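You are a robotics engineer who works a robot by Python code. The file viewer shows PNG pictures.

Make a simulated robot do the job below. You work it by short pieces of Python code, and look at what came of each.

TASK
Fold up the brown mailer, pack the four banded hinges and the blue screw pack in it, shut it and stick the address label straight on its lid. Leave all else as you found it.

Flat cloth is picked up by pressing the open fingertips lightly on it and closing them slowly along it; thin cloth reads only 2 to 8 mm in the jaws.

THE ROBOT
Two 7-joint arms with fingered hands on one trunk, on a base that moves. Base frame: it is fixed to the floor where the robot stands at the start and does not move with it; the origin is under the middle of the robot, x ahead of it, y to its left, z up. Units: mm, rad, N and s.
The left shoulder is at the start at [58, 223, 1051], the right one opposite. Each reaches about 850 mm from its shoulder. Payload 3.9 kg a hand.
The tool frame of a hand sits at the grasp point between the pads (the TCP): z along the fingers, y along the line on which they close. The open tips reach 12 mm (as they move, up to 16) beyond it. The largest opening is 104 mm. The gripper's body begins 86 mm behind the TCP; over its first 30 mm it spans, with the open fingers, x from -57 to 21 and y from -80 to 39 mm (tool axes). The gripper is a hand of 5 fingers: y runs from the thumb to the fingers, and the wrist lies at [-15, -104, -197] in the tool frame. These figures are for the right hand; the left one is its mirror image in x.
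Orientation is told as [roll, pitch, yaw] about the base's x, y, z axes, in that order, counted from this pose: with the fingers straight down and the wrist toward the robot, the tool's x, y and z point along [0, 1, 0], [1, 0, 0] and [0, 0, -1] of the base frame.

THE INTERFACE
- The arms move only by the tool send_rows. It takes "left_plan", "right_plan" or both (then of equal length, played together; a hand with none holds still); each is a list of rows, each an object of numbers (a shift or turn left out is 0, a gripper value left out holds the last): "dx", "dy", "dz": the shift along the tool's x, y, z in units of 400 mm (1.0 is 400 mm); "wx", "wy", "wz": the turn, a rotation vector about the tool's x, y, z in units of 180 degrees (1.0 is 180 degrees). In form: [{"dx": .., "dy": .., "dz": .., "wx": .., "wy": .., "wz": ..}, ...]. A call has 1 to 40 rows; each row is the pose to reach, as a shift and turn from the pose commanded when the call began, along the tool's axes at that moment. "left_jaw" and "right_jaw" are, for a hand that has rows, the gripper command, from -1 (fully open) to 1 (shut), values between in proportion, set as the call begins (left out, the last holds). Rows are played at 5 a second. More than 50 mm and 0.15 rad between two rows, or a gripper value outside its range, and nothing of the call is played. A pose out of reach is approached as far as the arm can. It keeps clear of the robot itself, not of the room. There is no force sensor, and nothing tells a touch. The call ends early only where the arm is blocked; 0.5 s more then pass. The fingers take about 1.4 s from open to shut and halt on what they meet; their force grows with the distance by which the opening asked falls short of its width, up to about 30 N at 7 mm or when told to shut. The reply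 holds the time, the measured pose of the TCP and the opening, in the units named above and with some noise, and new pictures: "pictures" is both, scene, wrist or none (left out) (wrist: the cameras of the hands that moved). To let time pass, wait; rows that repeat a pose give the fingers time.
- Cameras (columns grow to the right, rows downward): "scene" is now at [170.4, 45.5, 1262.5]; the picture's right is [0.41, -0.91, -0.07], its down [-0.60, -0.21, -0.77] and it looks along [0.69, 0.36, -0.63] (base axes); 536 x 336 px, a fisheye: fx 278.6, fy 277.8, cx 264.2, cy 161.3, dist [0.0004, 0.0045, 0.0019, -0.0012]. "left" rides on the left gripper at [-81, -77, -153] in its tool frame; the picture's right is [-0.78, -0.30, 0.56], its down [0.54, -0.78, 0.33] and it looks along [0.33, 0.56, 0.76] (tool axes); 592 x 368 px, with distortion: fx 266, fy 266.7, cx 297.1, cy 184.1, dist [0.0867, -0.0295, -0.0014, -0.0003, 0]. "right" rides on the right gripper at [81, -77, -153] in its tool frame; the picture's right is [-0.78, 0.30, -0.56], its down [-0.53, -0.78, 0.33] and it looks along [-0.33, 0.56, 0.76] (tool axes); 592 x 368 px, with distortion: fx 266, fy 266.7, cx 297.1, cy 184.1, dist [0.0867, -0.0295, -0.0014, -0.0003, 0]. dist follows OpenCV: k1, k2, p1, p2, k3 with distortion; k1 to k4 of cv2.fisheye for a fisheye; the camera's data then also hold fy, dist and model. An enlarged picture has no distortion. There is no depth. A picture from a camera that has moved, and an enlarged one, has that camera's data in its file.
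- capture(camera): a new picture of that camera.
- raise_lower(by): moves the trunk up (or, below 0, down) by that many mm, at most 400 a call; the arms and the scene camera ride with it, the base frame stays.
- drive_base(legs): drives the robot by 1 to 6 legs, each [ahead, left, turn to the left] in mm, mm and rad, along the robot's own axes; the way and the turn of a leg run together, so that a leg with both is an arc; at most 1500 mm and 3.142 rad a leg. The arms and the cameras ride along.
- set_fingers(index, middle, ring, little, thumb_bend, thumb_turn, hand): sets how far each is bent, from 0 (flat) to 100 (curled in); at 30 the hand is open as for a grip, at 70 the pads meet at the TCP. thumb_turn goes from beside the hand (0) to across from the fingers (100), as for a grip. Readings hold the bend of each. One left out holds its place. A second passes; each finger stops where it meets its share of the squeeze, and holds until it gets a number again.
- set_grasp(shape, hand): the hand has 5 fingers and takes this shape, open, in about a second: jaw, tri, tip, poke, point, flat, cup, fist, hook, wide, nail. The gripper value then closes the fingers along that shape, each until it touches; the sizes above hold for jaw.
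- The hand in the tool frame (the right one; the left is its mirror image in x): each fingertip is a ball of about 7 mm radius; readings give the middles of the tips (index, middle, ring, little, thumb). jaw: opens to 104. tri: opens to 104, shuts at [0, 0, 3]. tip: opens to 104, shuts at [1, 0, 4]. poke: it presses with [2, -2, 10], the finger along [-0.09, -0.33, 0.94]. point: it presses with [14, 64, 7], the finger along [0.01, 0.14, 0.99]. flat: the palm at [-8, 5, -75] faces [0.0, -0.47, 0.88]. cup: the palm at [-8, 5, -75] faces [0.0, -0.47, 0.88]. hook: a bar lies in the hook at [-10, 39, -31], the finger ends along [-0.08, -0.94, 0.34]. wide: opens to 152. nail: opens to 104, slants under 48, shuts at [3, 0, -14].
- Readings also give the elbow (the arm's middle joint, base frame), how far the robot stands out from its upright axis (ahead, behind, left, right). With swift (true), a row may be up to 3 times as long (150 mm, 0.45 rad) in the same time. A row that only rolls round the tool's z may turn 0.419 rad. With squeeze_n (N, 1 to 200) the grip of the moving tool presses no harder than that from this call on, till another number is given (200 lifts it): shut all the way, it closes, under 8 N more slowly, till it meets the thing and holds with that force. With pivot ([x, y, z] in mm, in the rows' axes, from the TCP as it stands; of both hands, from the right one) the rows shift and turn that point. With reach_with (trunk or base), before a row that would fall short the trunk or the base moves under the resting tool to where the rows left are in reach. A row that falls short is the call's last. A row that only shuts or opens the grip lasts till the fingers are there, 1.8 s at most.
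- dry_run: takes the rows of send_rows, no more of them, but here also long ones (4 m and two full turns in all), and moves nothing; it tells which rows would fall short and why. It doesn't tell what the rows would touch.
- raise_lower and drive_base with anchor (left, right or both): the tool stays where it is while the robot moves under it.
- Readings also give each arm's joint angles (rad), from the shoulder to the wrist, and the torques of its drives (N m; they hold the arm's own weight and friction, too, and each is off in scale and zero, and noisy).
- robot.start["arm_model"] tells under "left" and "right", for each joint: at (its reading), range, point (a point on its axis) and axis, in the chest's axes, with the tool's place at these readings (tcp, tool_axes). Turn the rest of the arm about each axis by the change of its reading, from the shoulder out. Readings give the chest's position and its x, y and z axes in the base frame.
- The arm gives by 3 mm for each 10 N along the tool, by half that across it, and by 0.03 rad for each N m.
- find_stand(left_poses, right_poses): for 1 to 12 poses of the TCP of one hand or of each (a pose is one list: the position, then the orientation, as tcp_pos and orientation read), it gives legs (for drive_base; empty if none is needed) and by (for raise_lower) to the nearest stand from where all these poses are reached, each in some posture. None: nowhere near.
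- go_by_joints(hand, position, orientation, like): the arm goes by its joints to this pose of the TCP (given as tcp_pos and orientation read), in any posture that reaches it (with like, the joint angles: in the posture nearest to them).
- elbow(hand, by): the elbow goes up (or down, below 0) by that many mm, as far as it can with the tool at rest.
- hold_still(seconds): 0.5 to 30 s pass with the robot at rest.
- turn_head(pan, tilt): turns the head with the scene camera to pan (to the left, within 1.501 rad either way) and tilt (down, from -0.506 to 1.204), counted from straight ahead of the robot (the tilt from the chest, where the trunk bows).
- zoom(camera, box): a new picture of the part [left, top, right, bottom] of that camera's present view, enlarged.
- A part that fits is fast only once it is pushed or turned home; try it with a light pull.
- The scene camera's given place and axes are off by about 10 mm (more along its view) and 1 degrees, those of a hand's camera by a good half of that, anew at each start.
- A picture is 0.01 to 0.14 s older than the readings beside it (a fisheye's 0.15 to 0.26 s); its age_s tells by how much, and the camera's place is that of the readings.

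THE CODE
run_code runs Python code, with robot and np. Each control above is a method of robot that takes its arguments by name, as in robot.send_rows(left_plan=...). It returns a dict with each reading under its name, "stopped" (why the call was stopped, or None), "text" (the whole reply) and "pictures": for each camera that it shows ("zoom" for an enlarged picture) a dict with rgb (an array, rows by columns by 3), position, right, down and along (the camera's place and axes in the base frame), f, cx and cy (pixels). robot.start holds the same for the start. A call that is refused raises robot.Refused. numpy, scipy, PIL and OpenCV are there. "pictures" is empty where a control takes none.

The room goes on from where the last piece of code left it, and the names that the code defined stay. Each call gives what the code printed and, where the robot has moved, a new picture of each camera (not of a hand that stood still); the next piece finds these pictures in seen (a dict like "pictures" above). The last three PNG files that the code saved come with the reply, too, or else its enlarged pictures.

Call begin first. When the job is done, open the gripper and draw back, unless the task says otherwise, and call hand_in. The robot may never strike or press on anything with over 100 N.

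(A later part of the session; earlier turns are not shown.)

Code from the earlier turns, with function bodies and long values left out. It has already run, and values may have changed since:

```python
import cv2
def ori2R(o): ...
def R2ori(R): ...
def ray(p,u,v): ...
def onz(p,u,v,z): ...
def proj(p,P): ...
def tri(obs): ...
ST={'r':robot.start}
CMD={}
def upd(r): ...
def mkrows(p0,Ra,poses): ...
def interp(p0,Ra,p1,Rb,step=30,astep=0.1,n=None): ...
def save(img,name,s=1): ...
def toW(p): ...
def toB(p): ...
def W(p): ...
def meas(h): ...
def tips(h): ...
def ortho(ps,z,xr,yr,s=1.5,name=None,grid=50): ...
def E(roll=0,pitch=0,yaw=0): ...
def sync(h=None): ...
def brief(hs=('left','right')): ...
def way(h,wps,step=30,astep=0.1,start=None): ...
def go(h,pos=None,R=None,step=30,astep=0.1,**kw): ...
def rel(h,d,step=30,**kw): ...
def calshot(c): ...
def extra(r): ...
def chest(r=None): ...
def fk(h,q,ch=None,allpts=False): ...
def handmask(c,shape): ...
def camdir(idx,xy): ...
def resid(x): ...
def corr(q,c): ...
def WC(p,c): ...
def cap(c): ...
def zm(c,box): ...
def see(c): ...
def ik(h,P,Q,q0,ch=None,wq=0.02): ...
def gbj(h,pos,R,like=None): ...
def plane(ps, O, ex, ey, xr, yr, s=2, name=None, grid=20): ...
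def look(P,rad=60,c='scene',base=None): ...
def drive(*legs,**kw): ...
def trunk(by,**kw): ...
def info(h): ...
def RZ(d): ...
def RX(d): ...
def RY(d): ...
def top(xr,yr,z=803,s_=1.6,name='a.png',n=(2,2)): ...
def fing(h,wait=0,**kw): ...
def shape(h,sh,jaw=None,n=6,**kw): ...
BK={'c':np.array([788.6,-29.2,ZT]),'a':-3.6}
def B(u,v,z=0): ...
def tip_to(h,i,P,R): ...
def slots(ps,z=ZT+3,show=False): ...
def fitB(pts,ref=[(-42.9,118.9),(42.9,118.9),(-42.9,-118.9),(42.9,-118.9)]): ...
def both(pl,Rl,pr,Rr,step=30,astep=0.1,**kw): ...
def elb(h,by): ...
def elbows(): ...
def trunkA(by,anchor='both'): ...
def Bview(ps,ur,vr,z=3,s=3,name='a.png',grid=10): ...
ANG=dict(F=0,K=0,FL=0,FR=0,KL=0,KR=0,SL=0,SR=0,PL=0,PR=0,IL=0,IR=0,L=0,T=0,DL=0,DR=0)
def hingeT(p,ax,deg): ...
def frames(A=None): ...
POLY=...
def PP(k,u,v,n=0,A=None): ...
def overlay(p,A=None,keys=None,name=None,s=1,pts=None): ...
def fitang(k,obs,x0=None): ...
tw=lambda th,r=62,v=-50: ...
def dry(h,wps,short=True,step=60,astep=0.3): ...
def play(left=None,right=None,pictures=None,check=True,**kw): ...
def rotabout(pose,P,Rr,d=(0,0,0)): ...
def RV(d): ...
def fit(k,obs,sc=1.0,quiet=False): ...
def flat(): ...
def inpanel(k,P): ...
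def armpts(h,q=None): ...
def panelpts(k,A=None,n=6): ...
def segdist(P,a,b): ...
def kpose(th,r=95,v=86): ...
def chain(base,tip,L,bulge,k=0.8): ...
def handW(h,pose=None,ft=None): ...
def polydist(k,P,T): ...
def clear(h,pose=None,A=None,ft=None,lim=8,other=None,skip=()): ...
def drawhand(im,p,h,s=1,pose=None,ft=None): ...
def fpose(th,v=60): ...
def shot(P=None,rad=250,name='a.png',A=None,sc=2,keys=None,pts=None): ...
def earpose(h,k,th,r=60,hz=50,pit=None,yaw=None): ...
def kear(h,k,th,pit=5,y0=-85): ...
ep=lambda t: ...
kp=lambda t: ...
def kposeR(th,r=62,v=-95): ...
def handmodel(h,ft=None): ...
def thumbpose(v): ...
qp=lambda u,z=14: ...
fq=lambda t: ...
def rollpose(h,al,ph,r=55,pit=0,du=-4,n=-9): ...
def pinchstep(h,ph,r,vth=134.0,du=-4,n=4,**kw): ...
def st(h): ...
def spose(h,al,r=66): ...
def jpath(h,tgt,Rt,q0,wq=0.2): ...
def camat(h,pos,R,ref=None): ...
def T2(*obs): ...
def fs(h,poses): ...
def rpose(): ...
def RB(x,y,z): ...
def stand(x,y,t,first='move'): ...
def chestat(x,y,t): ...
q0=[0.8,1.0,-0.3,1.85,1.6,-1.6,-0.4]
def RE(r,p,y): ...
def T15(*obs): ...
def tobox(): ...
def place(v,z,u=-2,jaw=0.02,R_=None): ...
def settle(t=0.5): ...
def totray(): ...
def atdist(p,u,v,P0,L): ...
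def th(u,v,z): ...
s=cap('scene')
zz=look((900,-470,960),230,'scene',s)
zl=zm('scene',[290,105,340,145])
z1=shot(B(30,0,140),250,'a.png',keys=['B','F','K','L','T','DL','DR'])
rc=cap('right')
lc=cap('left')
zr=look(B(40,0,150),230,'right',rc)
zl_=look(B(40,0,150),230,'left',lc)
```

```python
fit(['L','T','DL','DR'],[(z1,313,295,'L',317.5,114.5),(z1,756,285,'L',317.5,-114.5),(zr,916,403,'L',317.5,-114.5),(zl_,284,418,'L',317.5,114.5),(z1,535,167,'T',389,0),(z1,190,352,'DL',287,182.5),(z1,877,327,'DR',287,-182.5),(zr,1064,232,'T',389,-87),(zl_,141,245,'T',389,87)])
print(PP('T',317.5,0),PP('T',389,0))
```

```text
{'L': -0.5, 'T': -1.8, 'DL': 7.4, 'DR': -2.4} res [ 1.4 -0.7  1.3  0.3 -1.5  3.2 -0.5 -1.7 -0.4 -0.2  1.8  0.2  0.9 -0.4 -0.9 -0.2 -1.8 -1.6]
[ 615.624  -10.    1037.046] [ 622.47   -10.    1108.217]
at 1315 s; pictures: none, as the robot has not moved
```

```python
shape('right','point'); fing('right',1.0,index=0)
FTP={'right':np.array(ST['r']['right_fingertips'])}; FTP['left']=FTP['right']*[-1,1,1]
def touchpose(h,k,fu,fv,R_,A,side=-1,ft=None,gap=0):
    ft=FTP[h] if ft is None else ft; T=frames(A)
    for n in np.arange(8.8,60,0.5):
        P=PP(k,fu,fv,side*(n+gap),A)-R_@ft[0]
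        hp,hr,hn=handW(h,(PP(k,fu,fv,side*n,A)-R_@ft[0],R_),ft); m=np.array([x.startswith('index') for x in hn])
        Q=(np.c_[hp,np.ones(len(hp))]@np.linalg.inv(T[k]).T)[:,:3]; q=np.array(POLY[k],np.float32)
        d=np.array([max(0,-cv2.pointPolygonTest(q,(float(a),float(b)),True)) for a,b,_ in Q]); zz=side*(Q[:,2]-1.5)
        dd=np.where(zz>0,np.hypot(d,zz),np.where(d<8,-1,d))-1.5-hr
        if dd[m].min()>-0.3: break
    return P,R_
def dustpose(h,ph,gap=0,s_=90,w=48):
    sg=1 if h=='left' else -1; k='DL' if h=='left' else 'DR'
    R_=E(0,5,-sg*np.interp(ph,[0,40,122],[92,85,65])+BK['a'])
    return touchpose(h,k,159+s_,sg*(114.5+w),R_,{k:ph},ft=FTP[h],gap=gap)
def holdpose(h,fu=336,v=None,pit=-3,A=None):
    sg=1 if h=='left' else -1
    return PP('T',fu,sg*15 if v is None else v,0,A),E(0,pit,BK['a'])
ftpin=np.array([[6,9,4],[-11,9,4],[-27,9,0],[-42,11,-12],[0,-9,3]],float)
hp=holdpose('left'); print(hp[0],clear('left',hp,ft=ftpin*[-1,1,1],lim=3),dry('left',[((480,60,1150),hp[1]),(hp[0]+[0,0,90],hp[1]),hp]))
for ph in (0,15,30,60,90,110,120):
    ps=dustpose('right',ph); q,e1,e2=ik('right',*ps,q0)
    print(ph,ps[0].round(),clear('right',ps,{'DR':ph},lim=8,other=(hp,ftpin*[-1,1,1])),q.round(2),round(e1),armpts('right',q)[1].round())
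```

```text
right point [28.0, 100.0, 100.0, 100.0, 99.0, 87.0] [[14.4, 63.1, -0.2], [-10.0, -6.3, -57.3], [-24.8, -10.4, -62.8], [-36.7, -10.1, -66.5], [17.7, 30.6, -27.0]] 0.0
right [3.0, 100.0, 100.0, 100.0, 99.0, 87.0] [[11.2, 93.7, -20.6], [-10.0, -6.3, -57.3], [-24.8, -10.4, -62.8], [-36.7, -10.1, -66.5], [17.7, 30.6, -27.0]]
[ 617.395    5.    1055.461] [('T', 'index3', 1), ('T', 'little3', 0), ('T', 'middle3', 1), ('T', 'ring3', 0), ('T', 'thumb3', -1)] [9] every row is in reach
0 [ 636. -267.  956.] [('DR', 'index1', 0), ('DR', 'index2', 0), ('DR', 'index3', 0)] [ 1.2   0.41 -0.69  0.68  1.35 -1.68 -1.48] 0 [ 352. -356. 1134.]
15 [ 617. -268.  957.] [('DR', 'index1', 3), ('DR', 'index2', 0), ('DR', 'index3', 0)] [ 1.12  0.49 -0.67  0.89  1.38 -1.67 -1.34] 0 [ 333. -380. 1115.]
30 [ 601. -266.  957.] [('DR', 'index1', 7), ('DR', 'index2', 2), ('DR', 'index3', 0)] [ 1.05  0.55 -0.65  1.05  1.39 -1.65 -1.23] 0 [ 317. -396. 1101.]
60 [ 569. -252.  959.] [('DR', 'index2', 4), ('DR', 'index3', 0)] [ 0.93  0.63 -0.62  1.33  1.4  -1.59 -0.98] 0 [ 289. -420. 1081.]
90 [ 546. -227.  959.] [('DR', 'index2', 5), ('DR', 'index3', 0)] [ 0.85  0.67 -0.61  1.53  1.35 -1.53 -0.74] 0 [ 271. -430. 1069.]
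110 [ 538. -209.  959.] [('DR', 'index2', 6), ('DR', 'index3', 0)] [ 0.83  0.66 -0.62  1.61  1.3  -1.49 -0.59] 0 [ 267. -429. 1063.]
120 [ 536. -199.  959.] [('DR', 'index2', 6), ('DR', 'index3', 0)] [ 0.82  0.66 -0.63  1.64  1.26 -1.48 -0.52] 0 [ 267. -426. 1060.]
at 1321 s; pictures: scene, right
```

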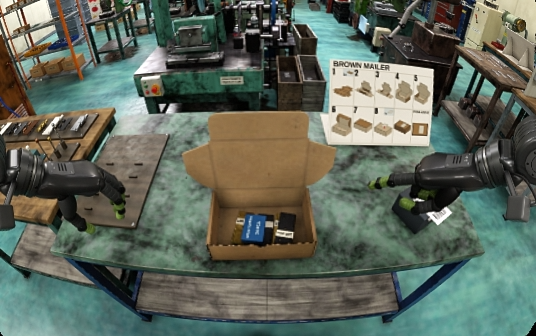

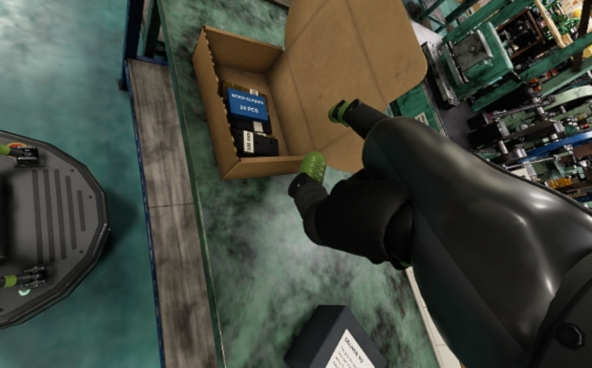

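```python
settle(0.6); FTP={'right':np.array(ST['r']['right_fingertips'])}; FTP['left']=FTP['right']*[-1,1,1]; print(FTP['right'])
hp=holdpose('left')
play(left=way('left',[((470,90,1150),E(0,-3,-20)),(hp[0]+[5,0,85],hp[1])]),left_jaw=0.1); settle(0.6)
go('left',hp[0],hp[1],step=15); settle(0.5); brief(['left'])
go('left',None,None,left_jaw=1,squeeze_n=20); settle(1.2); brief(['left']); print(ST['r']['left_joint angles'])
ps=dustpose('right',-2,gap=8)
wps=[((500,-340,1010),E(0,5,80)),(ps[0]+[0,-60,15],ps[1]),ps]
for w in way('right',wps,step=40): 
    c=clear('right',w,lim=6)
    if c: print(w[0].round(),c)
play(right=way('right',wps)); settle(0.6); brief(['right']); elbows()
z1=shot(B(30,-60,160),230,'a.png',keys=['F','K','L','T','DL','DR'])
```

```text
[[ 11.7  98.  -25.5]
 [-10.   -6.3 -57.3]
 [-24.8 -10.4 -62.8]
 [-36.7 -10.1 -66.5]
 [ 17.7  30.6 -27. ]]
left: p=[ 617.9    5.8 1054.6] ori=[-0.1 -2.8 -0. ] err=[ 0.5  0.8 -0.9] aerr=[-0.1  0.2 -0. ] w=44.7 bend=[52.0, 52.0, 52.0, 52.0, 53.0, 100.0]
left: p=[ 617.5    5.4 1054.6] ori=[-0.2 -2.6 -0.3] err=[ 0.1  0.4 -0.9] aerr=[-0.2  0.4 -0.4] w=0.0 bend=[70.0, 71.0, 71.0, 71.0, 69.0, 100.0]
[1.304, 0.271, -1.133, 1.559, 0.653, -1.597, 1.054]
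right: p=[ 646.4 -271.2  948.9] ori=[ 0.3  5.  91.9] err=[-0.4  0.  -1.6] aerr=[-0.1  0.3 -0.1] w=51.7 bend=[0.0, 100.0, 100.0, 100.0, 99.0, 87.0]
elbows [ 376.  281. 1152.] [ 362. -347. 1143.]
at 1337 s; pictures: scene, right, left, a.png
```

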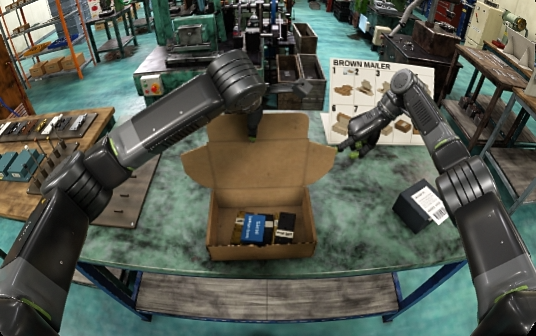

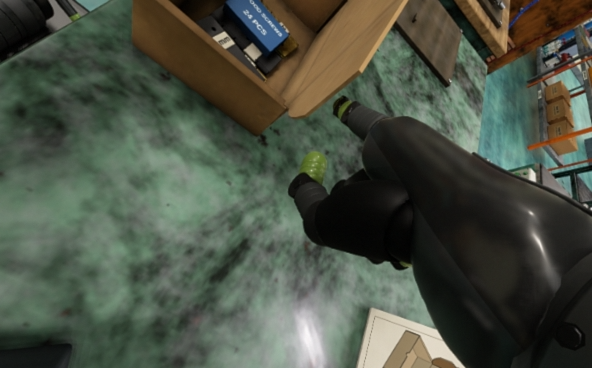

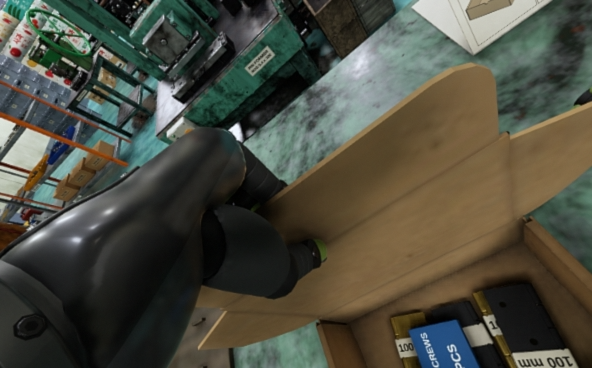

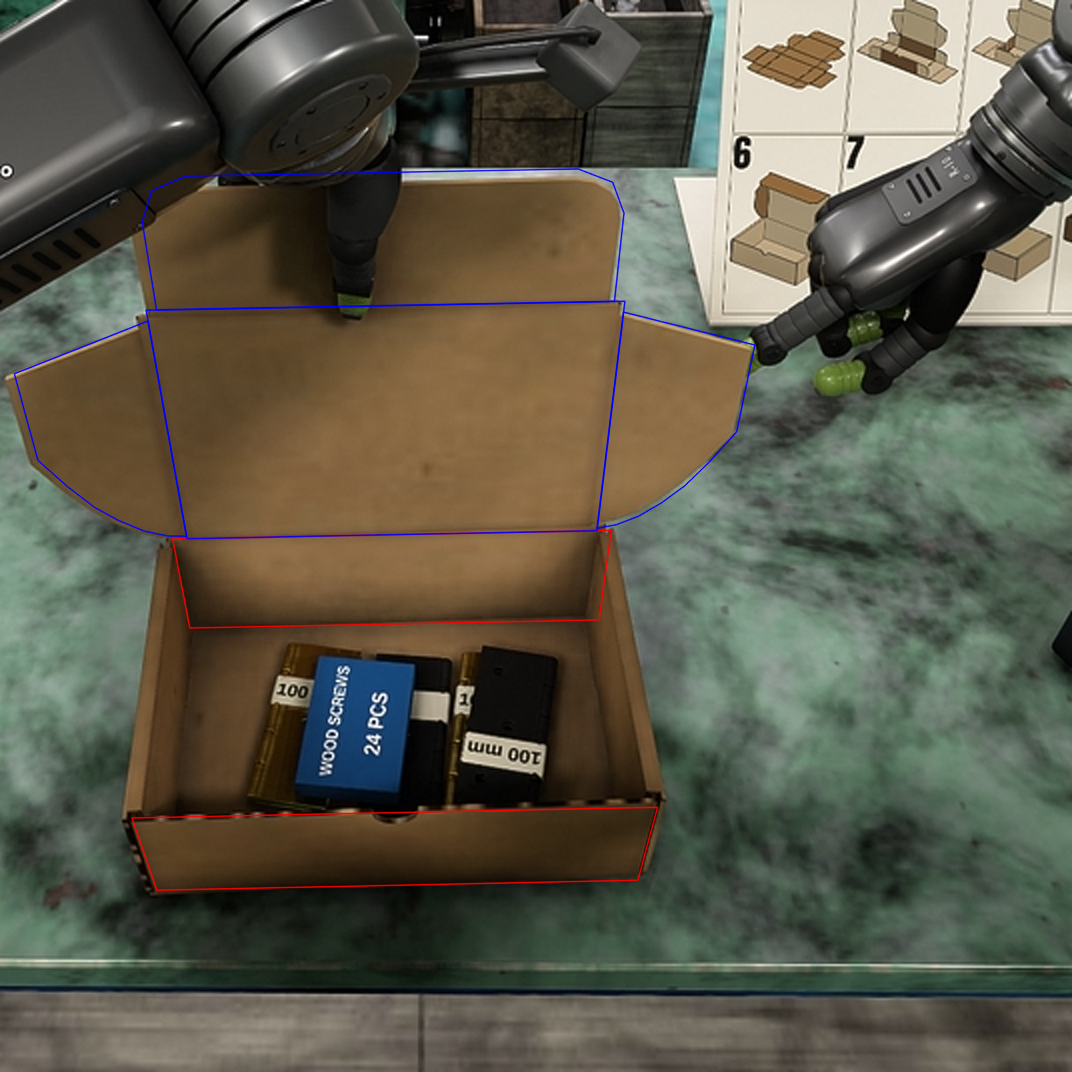

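```python
play(right=[dustpose('right',ph) for ph in range(0,61,6)]); settle(0.6); brief()
z1=shot(B(30,-60,160),230,'a.png',A={'DR':60},keys=['F','K','L','T','DL','DR'])
```

```text
left: p=[ 618.1    5.9 1054.7] ori=[-0.1 -2.6 -0.5] err=[ 0.7  0.9 -0.8] aerr=[-0.1  0.4 -0.5] w=0.0 bend=[70.0, 71.0, 71.0, 71.0, 68.0, 100.0]
right: p=[ 569.8 -257.6  953. ] ori=[ 0.2  5.1 79.8] err=[ 1.3 -1.2 -1.2] aerr=[-0.1  0.2 -0.3] w=48.3 bend=[1.0, 100.0, 100.0, 100.0, 99.0, 87.0]
at 1340 s; pictures: scene, right, a.png
```

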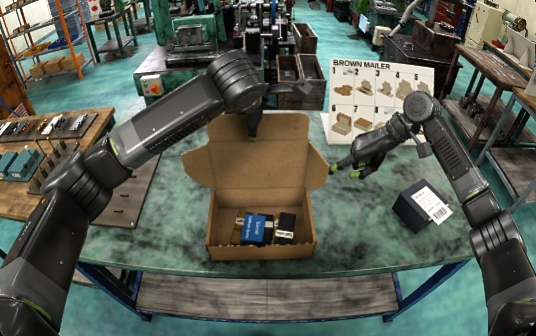

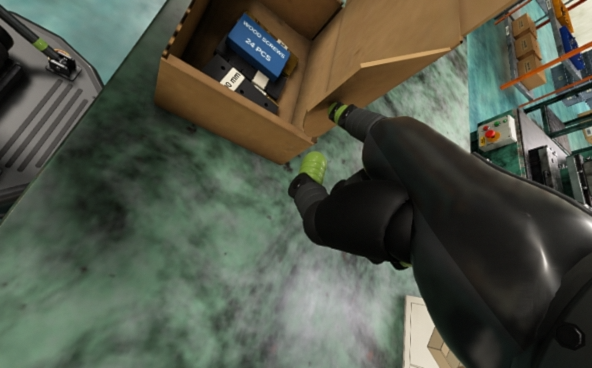

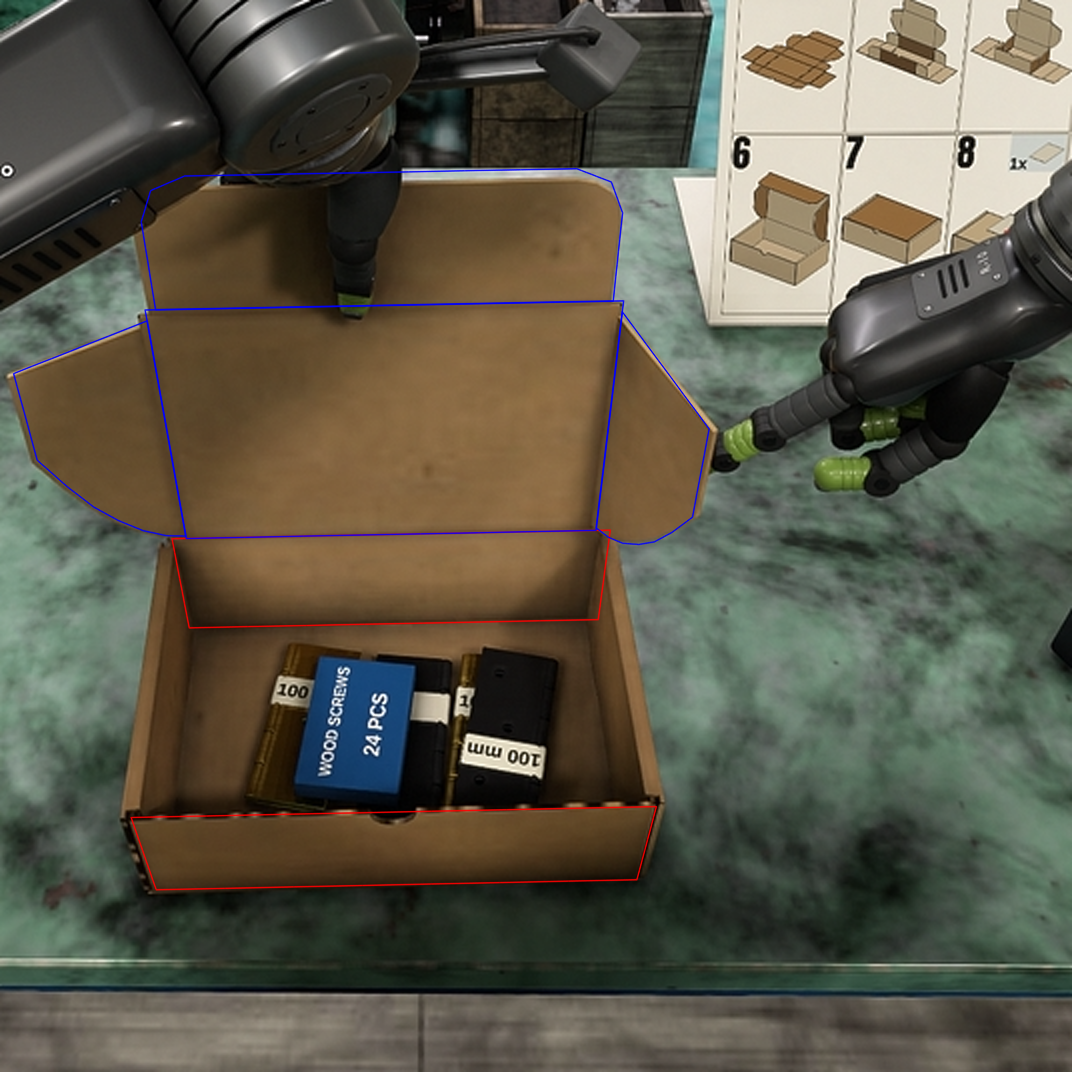

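```python
play(right=[dustpose('right',ph) for ph in list(range(66,118,6))+[118]]); settle(0.8); brief()
z1=shot(B(30,-60,160),230,'a.png',A={'DR':118},keys=['F','K','L','T','DL','DR'])
play(right=[dustpose('right',ph) for ph in range(112,60,-8)]); settle(1.0)
z2=shot(B(30,-60,160),230,'b.png',A={'DR':84},keys=['F','K','L','T','DL','DR'])
```

```text
left: p=[ 618.2    5.9 1054.4] ori=[-0.2 -2.6 -0.5] err=[ 0.8  0.9 -1.1] aerr=[-0.2  0.4 -0.5] w=0.0 bend=[70.0, 71.0, 72.0, 72.0, 68.0, 100.0]
right: p=[ 534.2 -206.3  953.1] ori=[ 0.3  4.9 66.1] err=[-0.6 -0.6 -1.7] aerr=[0.2 0.2 0.1] w=49.9 bend=[0.0, 100.0, 100.0, 100.0, 99.0, 87.0]
at 1347 s; pictures: scene, right, a.png, b.png
```

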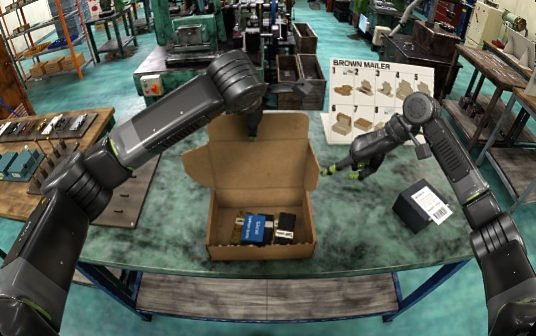

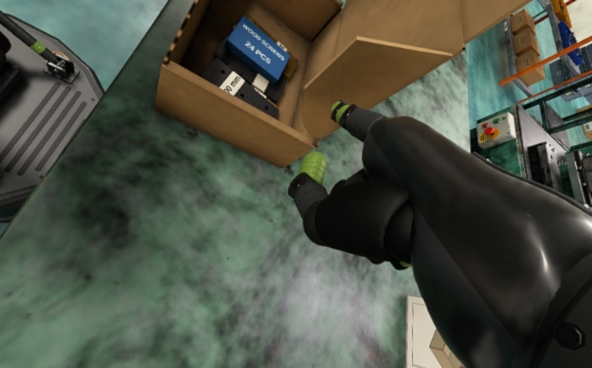

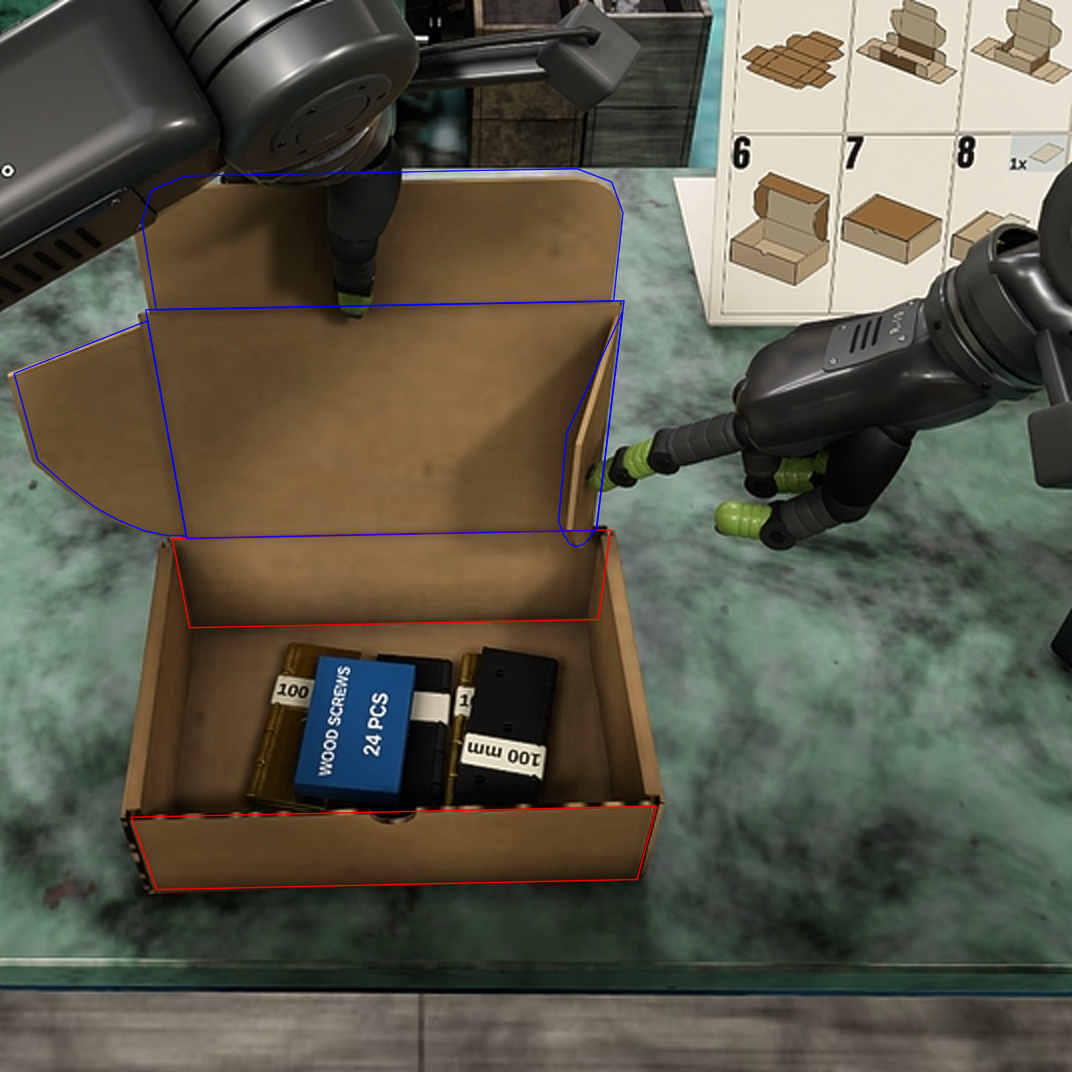

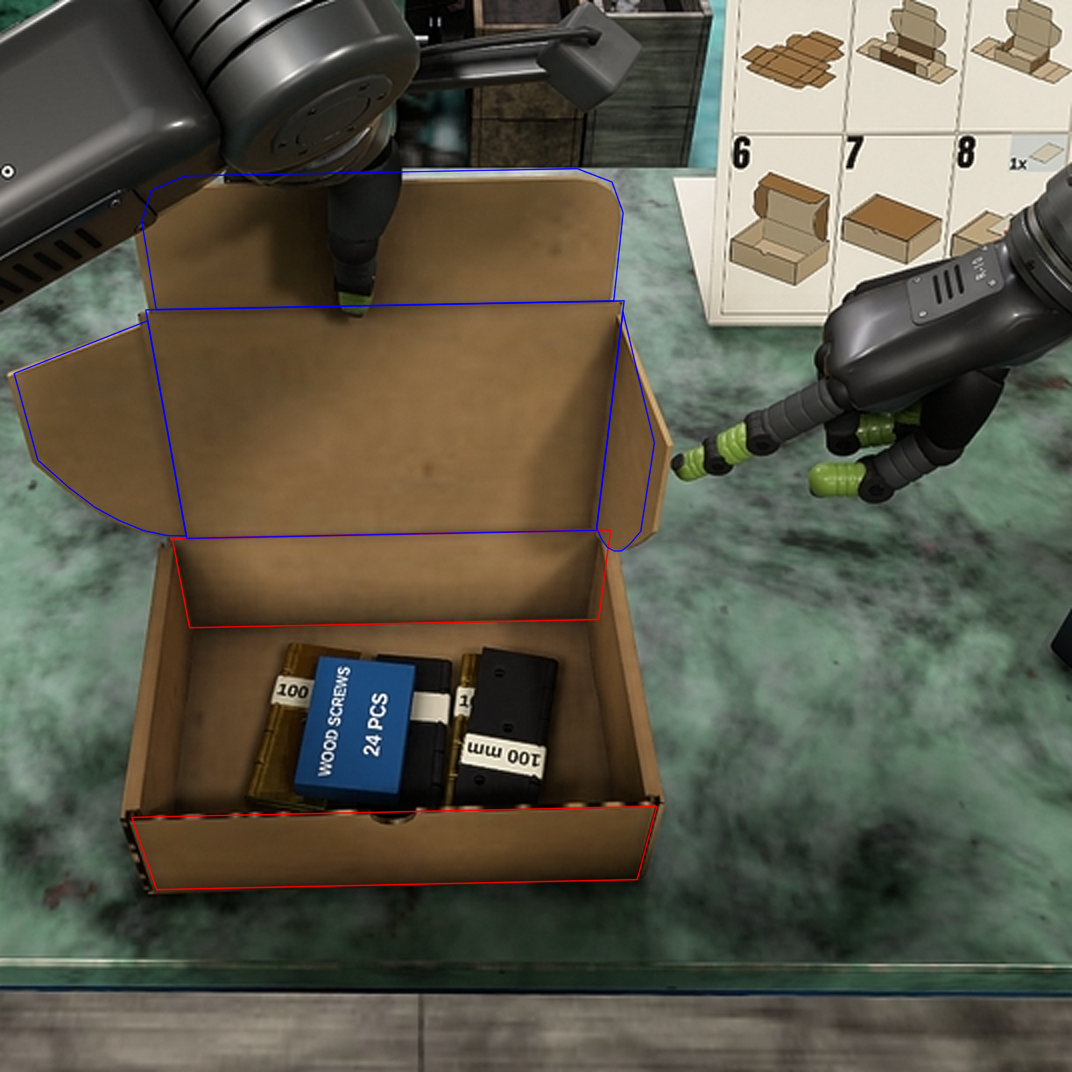

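```python
fit(['DR'],[(z1,578,441,'DR',287,-182.5)]); fit(['DR'],[(z2,669,444,'DR',287,-182.5),(z2,657,530,'DR',229,-182.5)])
play(right=[dustpose('right',ph) for ph in list(range(72,126,8))+[126]]); settle(0.8)
play(right=[dustpose('right',ph) for ph in range(120,64,-8)]); settle(1.0)
z2=shot(B(30,-60,160),230,'b.png',A={'DR':86},keys=['F','K','L','T','DL','DR'])
```

```text
{'DR': 112.7} res [ 0.6 -2.3]
{'DR': 77.6} res [ 0.4 -1.9 -0.9 -0.7]
at 1354 s; pictures: scene, right, b.png
```

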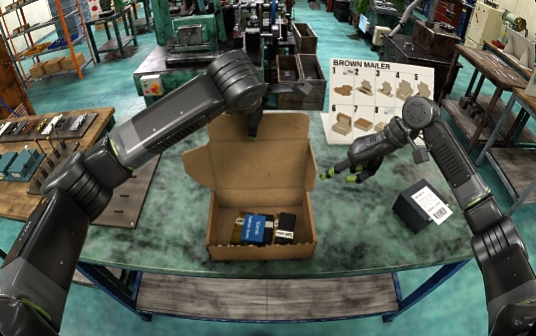

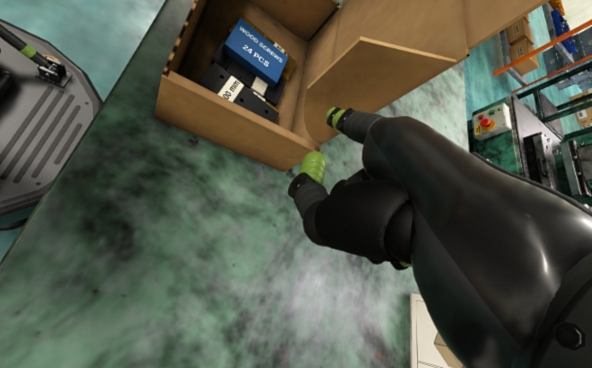

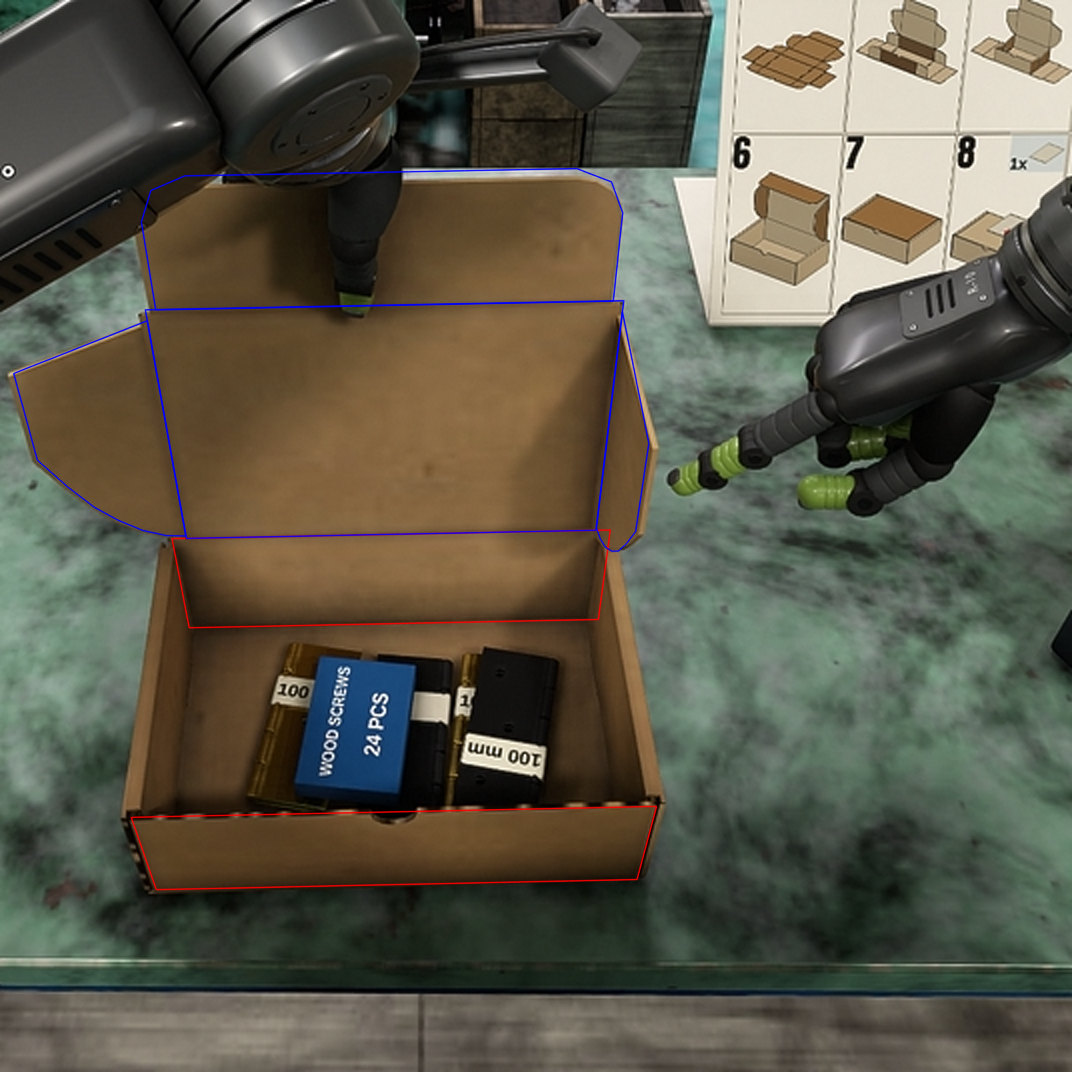

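```python
play(right=[dustpose('right',ph) for ph in list(range(80,126,8))+[126,129]]); settle(0.8)
play(right=[dustpose('right',ph) for ph in range(120,64,-8)]); settle(0.5)
ANG['DR']=86
go('right',(470,-320,1040),E(0,5,60))
go('left',None,None,left_jaw=0.1); settle(1.0)
play(left=way('left',[CMD['left'][0]+[0,0,90],((470,130,1150),E(0,0,-30)),((450,300,1050),E(0,5,-65))]))
shape('left','point'); fing('left',1.5,index=0); shape('right','jaw',0.1)
FTP['left']=np.array(ST['r']['left_fingertips']); print(FTP['left'])
z2=shot(B(30,0,160),230,'b.png',keys=['F','K','L','T','DL','DR']); print(ST['r']['left_joint angles'],ST['r']['right_joint angles'])
```

```text
left point [29.0, 100.0, 100.0, 100.0, 98.0, 88.0] [[-14.2, 62.3, -0.4], [8.8, -7.5, -58.2], [25.2, -9.9, -62.7], [37.4, -10.5, -66.5], [-17.3, 31.1, -26.6]] 96.2
left [0.0, 100.0, 100.0, 100.0, 98.0, 88.0] [[-12.7, 96.4, -23.4], [8.8, -7.5, -58.2], [25.2, -9.9, -62.7], [37.4, -10.5, -66.5], [-17.3, 31.1, -26.6]]
right jaw [52.0, 52.0, 52.0, 52.0, 53.0, 100.0] [[5.7, 31.9, 3.7], [-10.9, 30.4, 3.7], [-28.3, 31.2, -0.1], [-43.8, 32.8, -11.7], [0.0, -30.5, 3.2]] 46.1
[[-12.7  96.4 -23.4]
 [  8.8  -7.5 -58.2]
 [ 25.2  -9.9 -62.7]
 [ 37.4 -10.5 -66.5]
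 [-17.3  31.1 -26.6]]
[0.841, 1.216, -0.59, 1.895, 1.731, -1.435, -0.565] [0.716, 1.049, -0.391, 1.857, 1.55, -1.541, -0.492]
at 1380 s; pictures: scene, right, left, b.png
```

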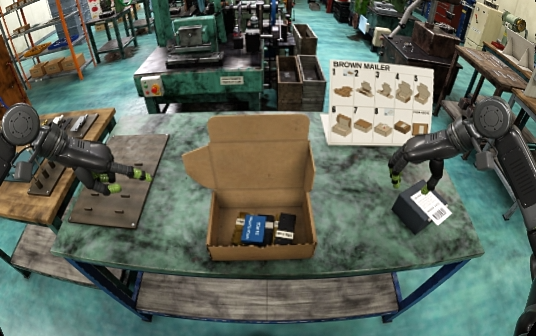

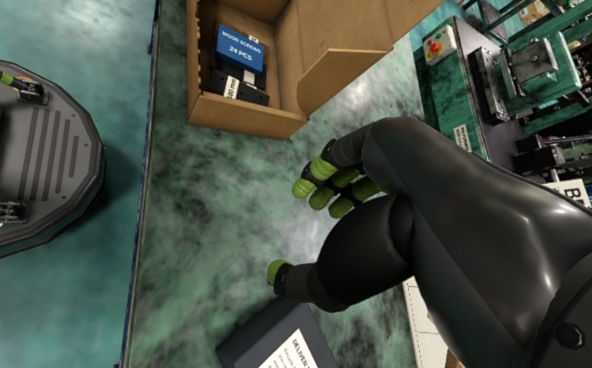

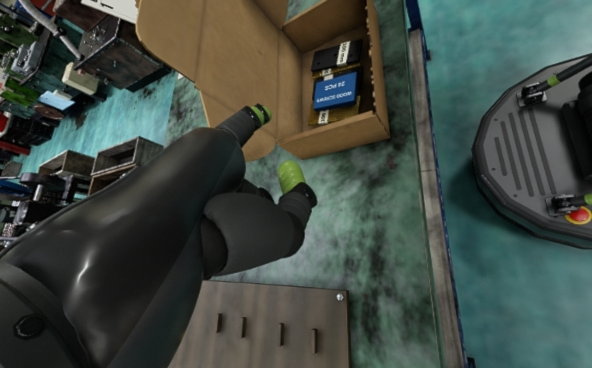

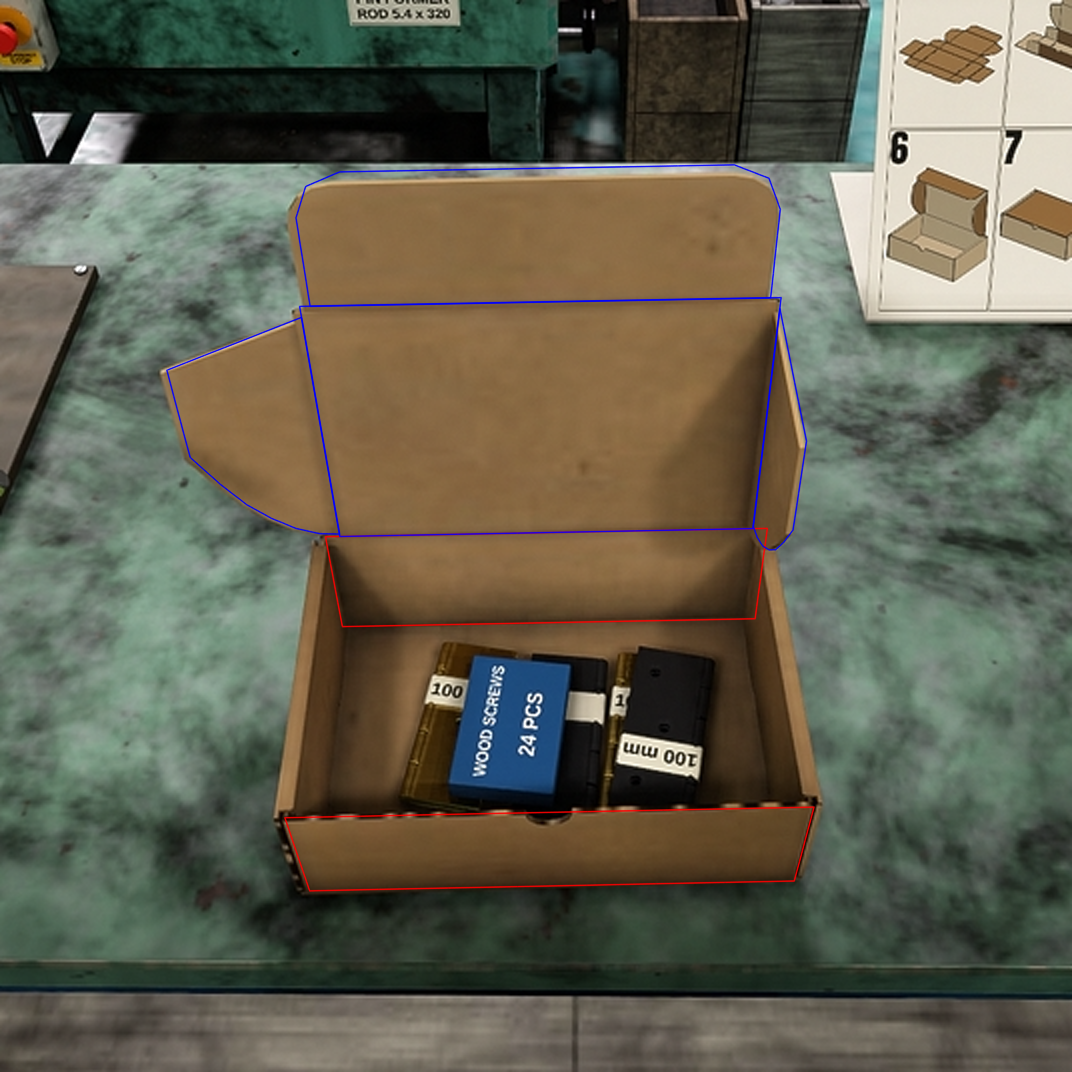

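```python
fit(['y','L','T','DL','DR'],[(z2,294,312,'L',317.5,114.5),(z2,779,300,'L',317.5,-114.5),(z2,535,176,'T',389,0),(z2,162,372,'DL',287,182.5),(z2,800,447,'DR',287,-182.5),(z2,283,818,'F',-159,122.5),(z2,812,804,'F',-159,-122.5)])
hp=holdpose('right')
play(right=way('right',[((470,-150,1150),E(0,-3,25)),(hp[0]+[2,0,85],hp[1])])); settle(0.6)
go('right',hp[0],hp[1],step=15); settle(0.5); brief(['right'])
go('right',None,None,right_jaw=1,squeeze_n=20); settle(1.2); brief(['right'])
ps=dustpose('left',ANG['DL']-2,gap=8)
wps=[((500,330,1010),E(0,5,-80)),(ps[0]+[0,60,15],ps[1]),ps]
bad=0
for w in way('left',wps,step=40): 
    c=clear('left',w,lim=6)
    if c: print(w[0].round(),c); bad=1
if not bad:
    play(left=way('left',wps)); settle(0.6)
    play(left=[dustpose('left',ph) for ph in range(6,61,6)]); settle(0.6); brief()
z1=shot(B(30,40,160),230,'a.png',A={'DL':60},keys=['F','K','L','T','DL','DR'])
```

```text
{'y': -8.9, 'L': 0.8, 'T': -0.3, 'DL': 6.4, 'DR': 87.5} res [ 0.8 -0.8  0.1  0.8 -0.4  0.   0.5  0.1  0.   0.2 -0.5 -0.4 -0.5  1.3]
right: p=[ 615.7  -24.2 1055.4] ori=[-0.2 -3.   0.2] err=[ 2.5 -0.4 -0.3] aerr=[-0.2  0.   0.2] w=46.3 bend=[52.0, 52.0, 52.0, 52.0, 53.0, 100.0]
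right: p=[ 615.4  -24.1 1055.2] ori=[-0.3 -2.8  0.2] err=[ 2.3 -0.3 -0.5] aerr=[-0.3  0.2  0.2] w=0.0 bend=[70.0, 71.0, 71.0, 71.0, 70.0, 100.0]
left: p=[566.9 240.  953. ] ori=[ -0.1   5.2 -80. ] err=[-1.   4.  -2.5] aerr=[0.2 0.1 0.1] w=50.1 bend=[1.0, 100.0, 100.0, 100.0, 98.0, 88.0]
right: p=[ 614.1  -22.9 1055.3] ori=[-0.3 -2.8  0.4] err=[ 1.   0.9 -0.4] aerr=[-0.3  0.2  0.4] w=0.0 bend=[70.0, 71.0, 71.0, 71.0, 69.0, 100.0]
at 1397 s; pictures: scene, right, left, a.png
```

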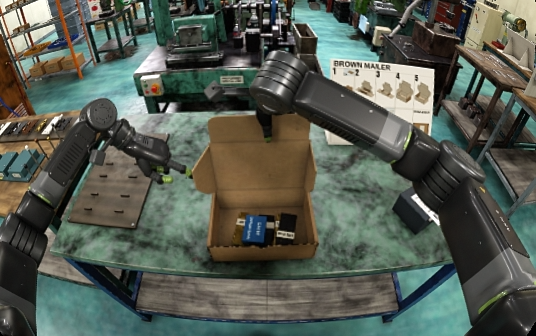

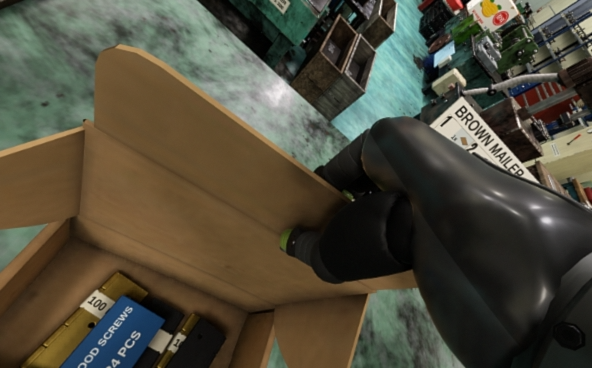

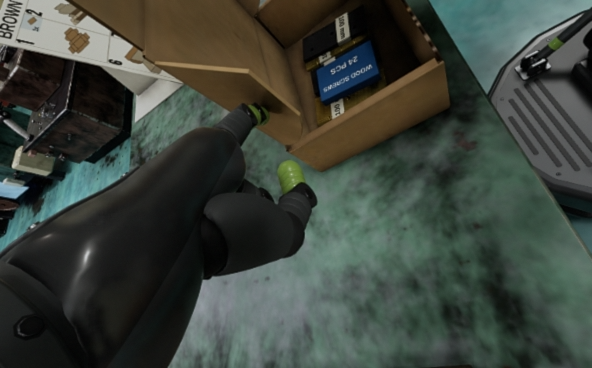

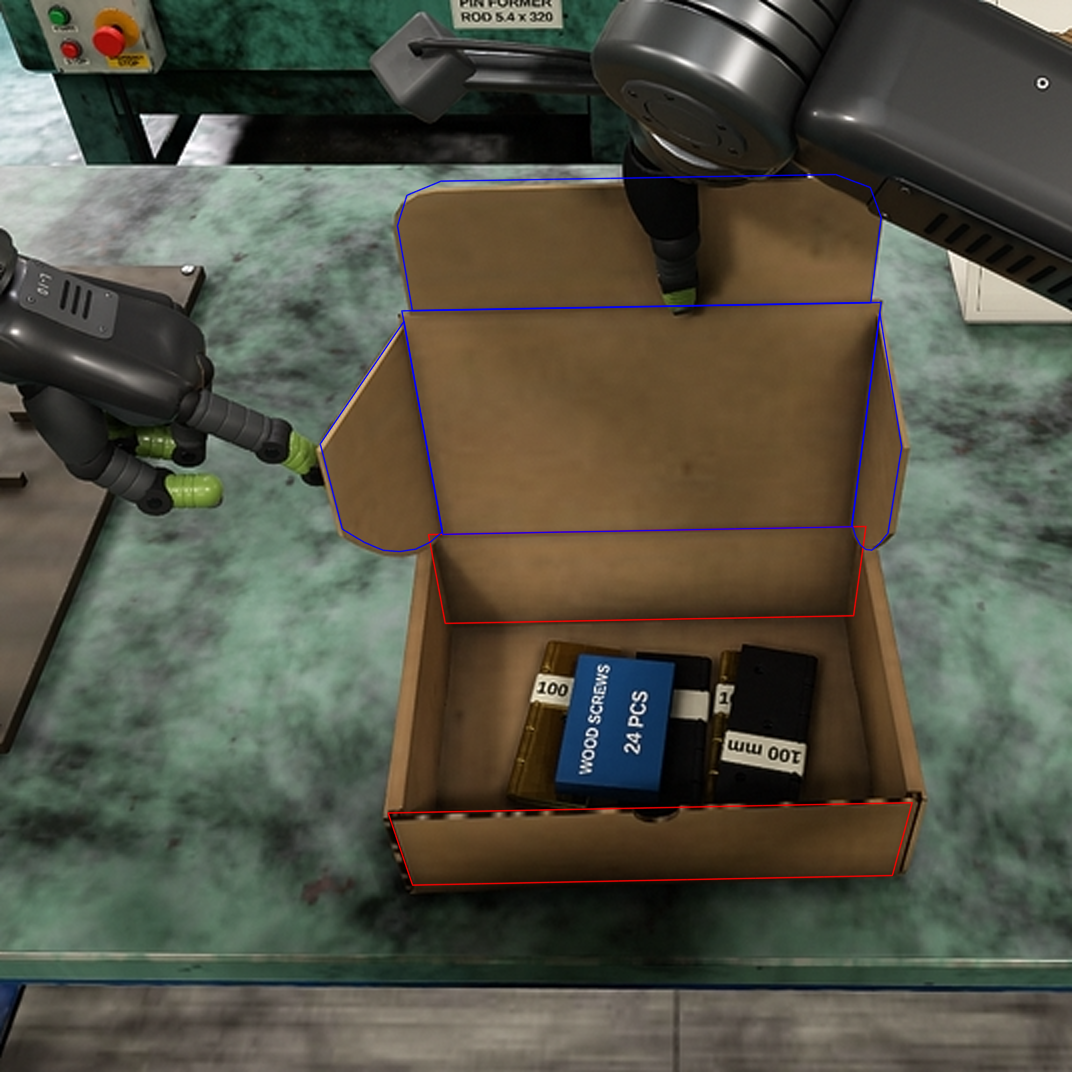

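```python
play(left=[dustpose('left',ph) for ph in list(range(66,125,6))+[125]]); settle(0.8); brief(['left'])
play(left=[dustpose('left',ph) for ph in range(119,62,-8)]); settle(1.0)
z2=shot(B(30,40,160),230,'b.png',A={'DL':86},keys=['F','K','L','T','DL','DR'])
```

```text
left: p=[534.4 182.1 955.2] ori=[ -0.3   4.8 -65.1] err=[-0.6  2.5 -0.6] aerr=[-0.3  0.2 -0.1] w=46.7 bend=[3.0, 100.0, 100.0, 100.0, 98.0, 88.0]
at 1404 s; pictures: scene, left, b.png
```

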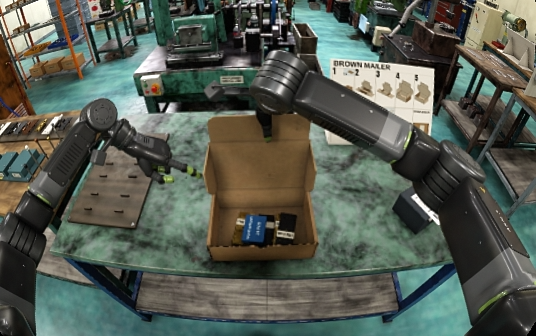

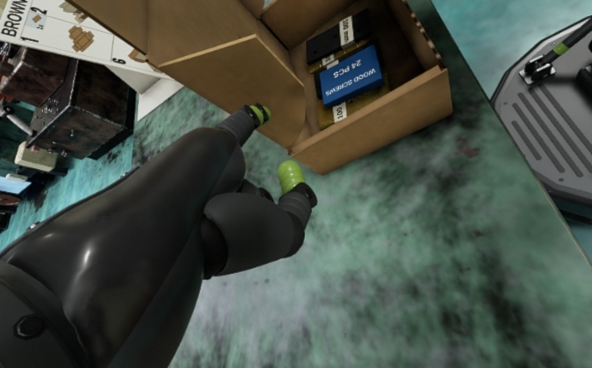

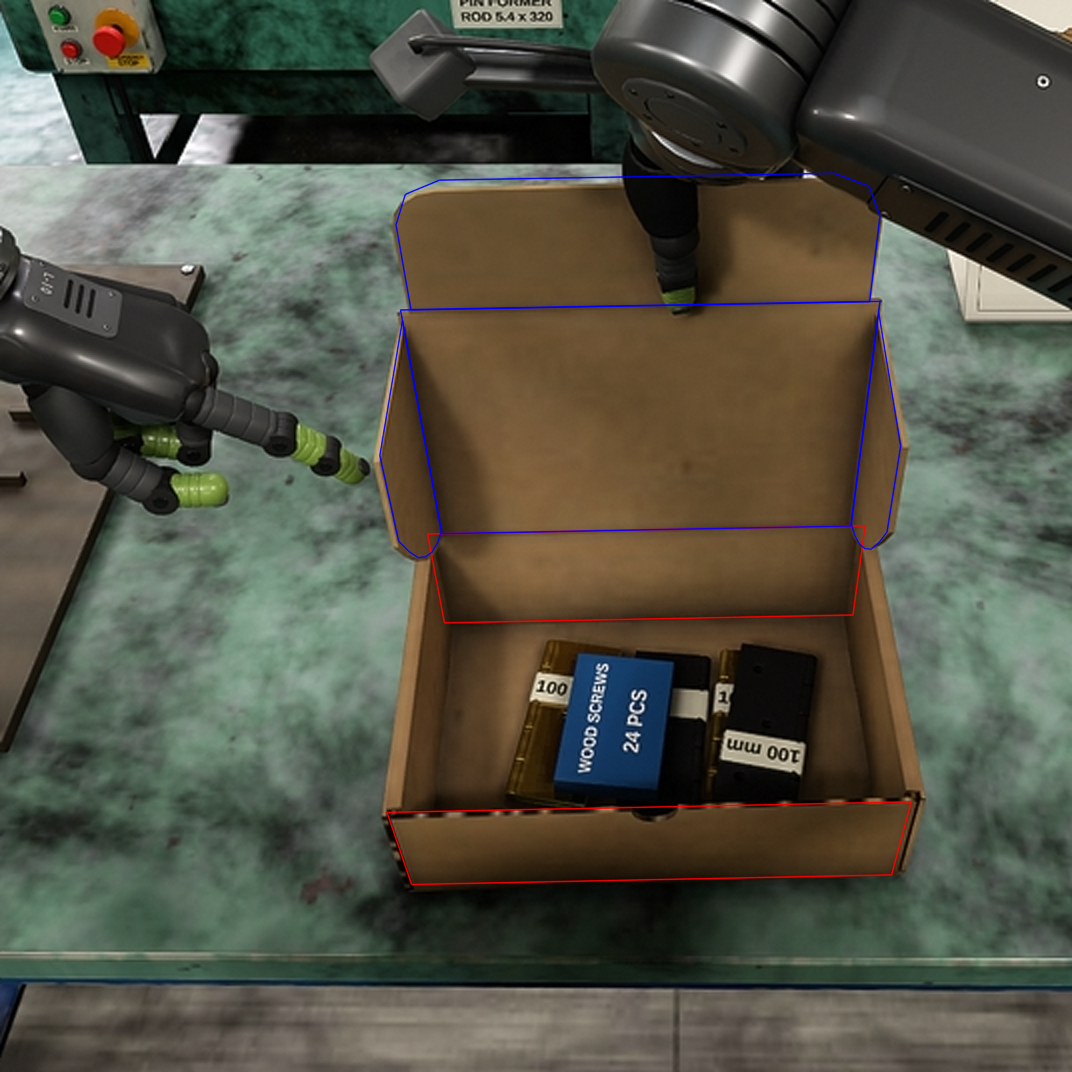

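```python
play(left=[dustpose('left',ph) for ph in list(range(72,125,8))+[125,127.5]]); settle(0.8)
play(left=[dustpose('left',ph) for ph in range(119,62,-8)]); ANG['DL']=86.5
go('left',(500,310,1010),E(0,5,-75))
def tuckA(T): return {'T':T,'L':np.interp(T,[0,40,110],[0.8,-2,-10])}
def tuckpose(T,fu=373,v=-15):
    A=tuckA(T); R_=E(0,np.interp(T,[0,20,110],[-3,-12,-78]),BK['a'])
    return PP('T',fu,v,0,A)-R_@np.array([0,0,3.5]),R_
q=ST['r']['right_joint angles']
for T in (0,20,40,60,80,100,110):
    ps=tuckpose(T); q,e1,e2=ik('right',*ps,q)
    print(T,ps[0].round(),clear('right',ps,tuckA(T),ft=ftpin,lim=4),q.round(2),round(e1),[a.round() for a in armpts('right',q)[1:]])
print(dry('right',[tuckpose(T) for T in (0,20,40,60,80,100,110)]))
```

```text
0 [ 614.  -24. 1096.] [('T', 'index3', 0), ('T', 'little3', 1), ('T', 'middle3', 0), ('T', 'ring3', 0), ('T', 'thumb3', 0)] [ 1.4   0.24 -1.14  1.54  0.72 -1.64  1.06] 0 [array([ 383., -297., 1180.]), array([ 500.,  -39., 1288.])]
20 [ 600.  -24. 1094.] [('T', 'index3', 0), ('T', 'little3', 3), ('T', 'middle3', 0), ('T', 'ring3', 0), ('T', 'thumb3', -1)] [ 1.36  0.3  -1.19  1.73  0.57 -1.64  1.18] 0 [array([ 377., -314., 1167.]), array([ 457.,  -39., 1265.])]
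40 [ 587.  -24. 1085.] [('T', 'index3', 0), ('T', 'middle3', 0), ('T', 'ring3', 1), ('T', 'thumb3', -1)] [ 1.29  0.35 -1.3   1.93  0.25 -1.62  1.32] 0 [array([ 367., -331., 1144.]), array([ 405.,  -39., 1215.])]
60 [ 580.  -24. 1072.] [('T', 'index3', 0), ('T', 'middle3', 0), ('T', 'ring3', 1), ('T', 'thumb3', -1)] [ 1.21  0.38 -1.45  2.01 -0.12 -1.61  1.45] 0 [array([ 356., -340., 1121.]), array([ 371.,  -39., 1152.])]
80 [ 577.  -24. 1056.] [('T', 'index3', 0), ('T', 'middle3', 0), ('T', 'ring3', 1), ('T', 'thumb3', -1)] [ 1.14  0.39 -1.62  1.97 -0.51 -1.6   1.6 ] 0 [array([ 346., -341., 1098.]), array([ 355.,  -39., 1080.])]
100 [ 580.  -24. 1037.] [('T', 'index3', 0), ('T', 'middle3', 0), ('T', 'ring3', 1), ('T', 'thumb2', 4), ('T', 'thumb3', -1)] [ 1.08  0.36 -1.76  1.81 -0.86 -1.62  1.78] 0 [array([ 339., -332., 1078.]), array([ 359.,  -39., 1004.])]
110 [ 583.  -24. 1027.] [('T', 'index3', 0), ('T', 'middle3', 0), ('T', 'ring3', 1), ('T', 'thumb2', 3), ('T', 'thumb3', -1)] [ 1.06  0.33 -1.81  1.69 -1.   -1.65  1.87] 0 [array([ 337., -322., 1068.]), array([369., -39., 966.])]
[7] every row is in reach
at 1411 s; pictures: scene, left
```

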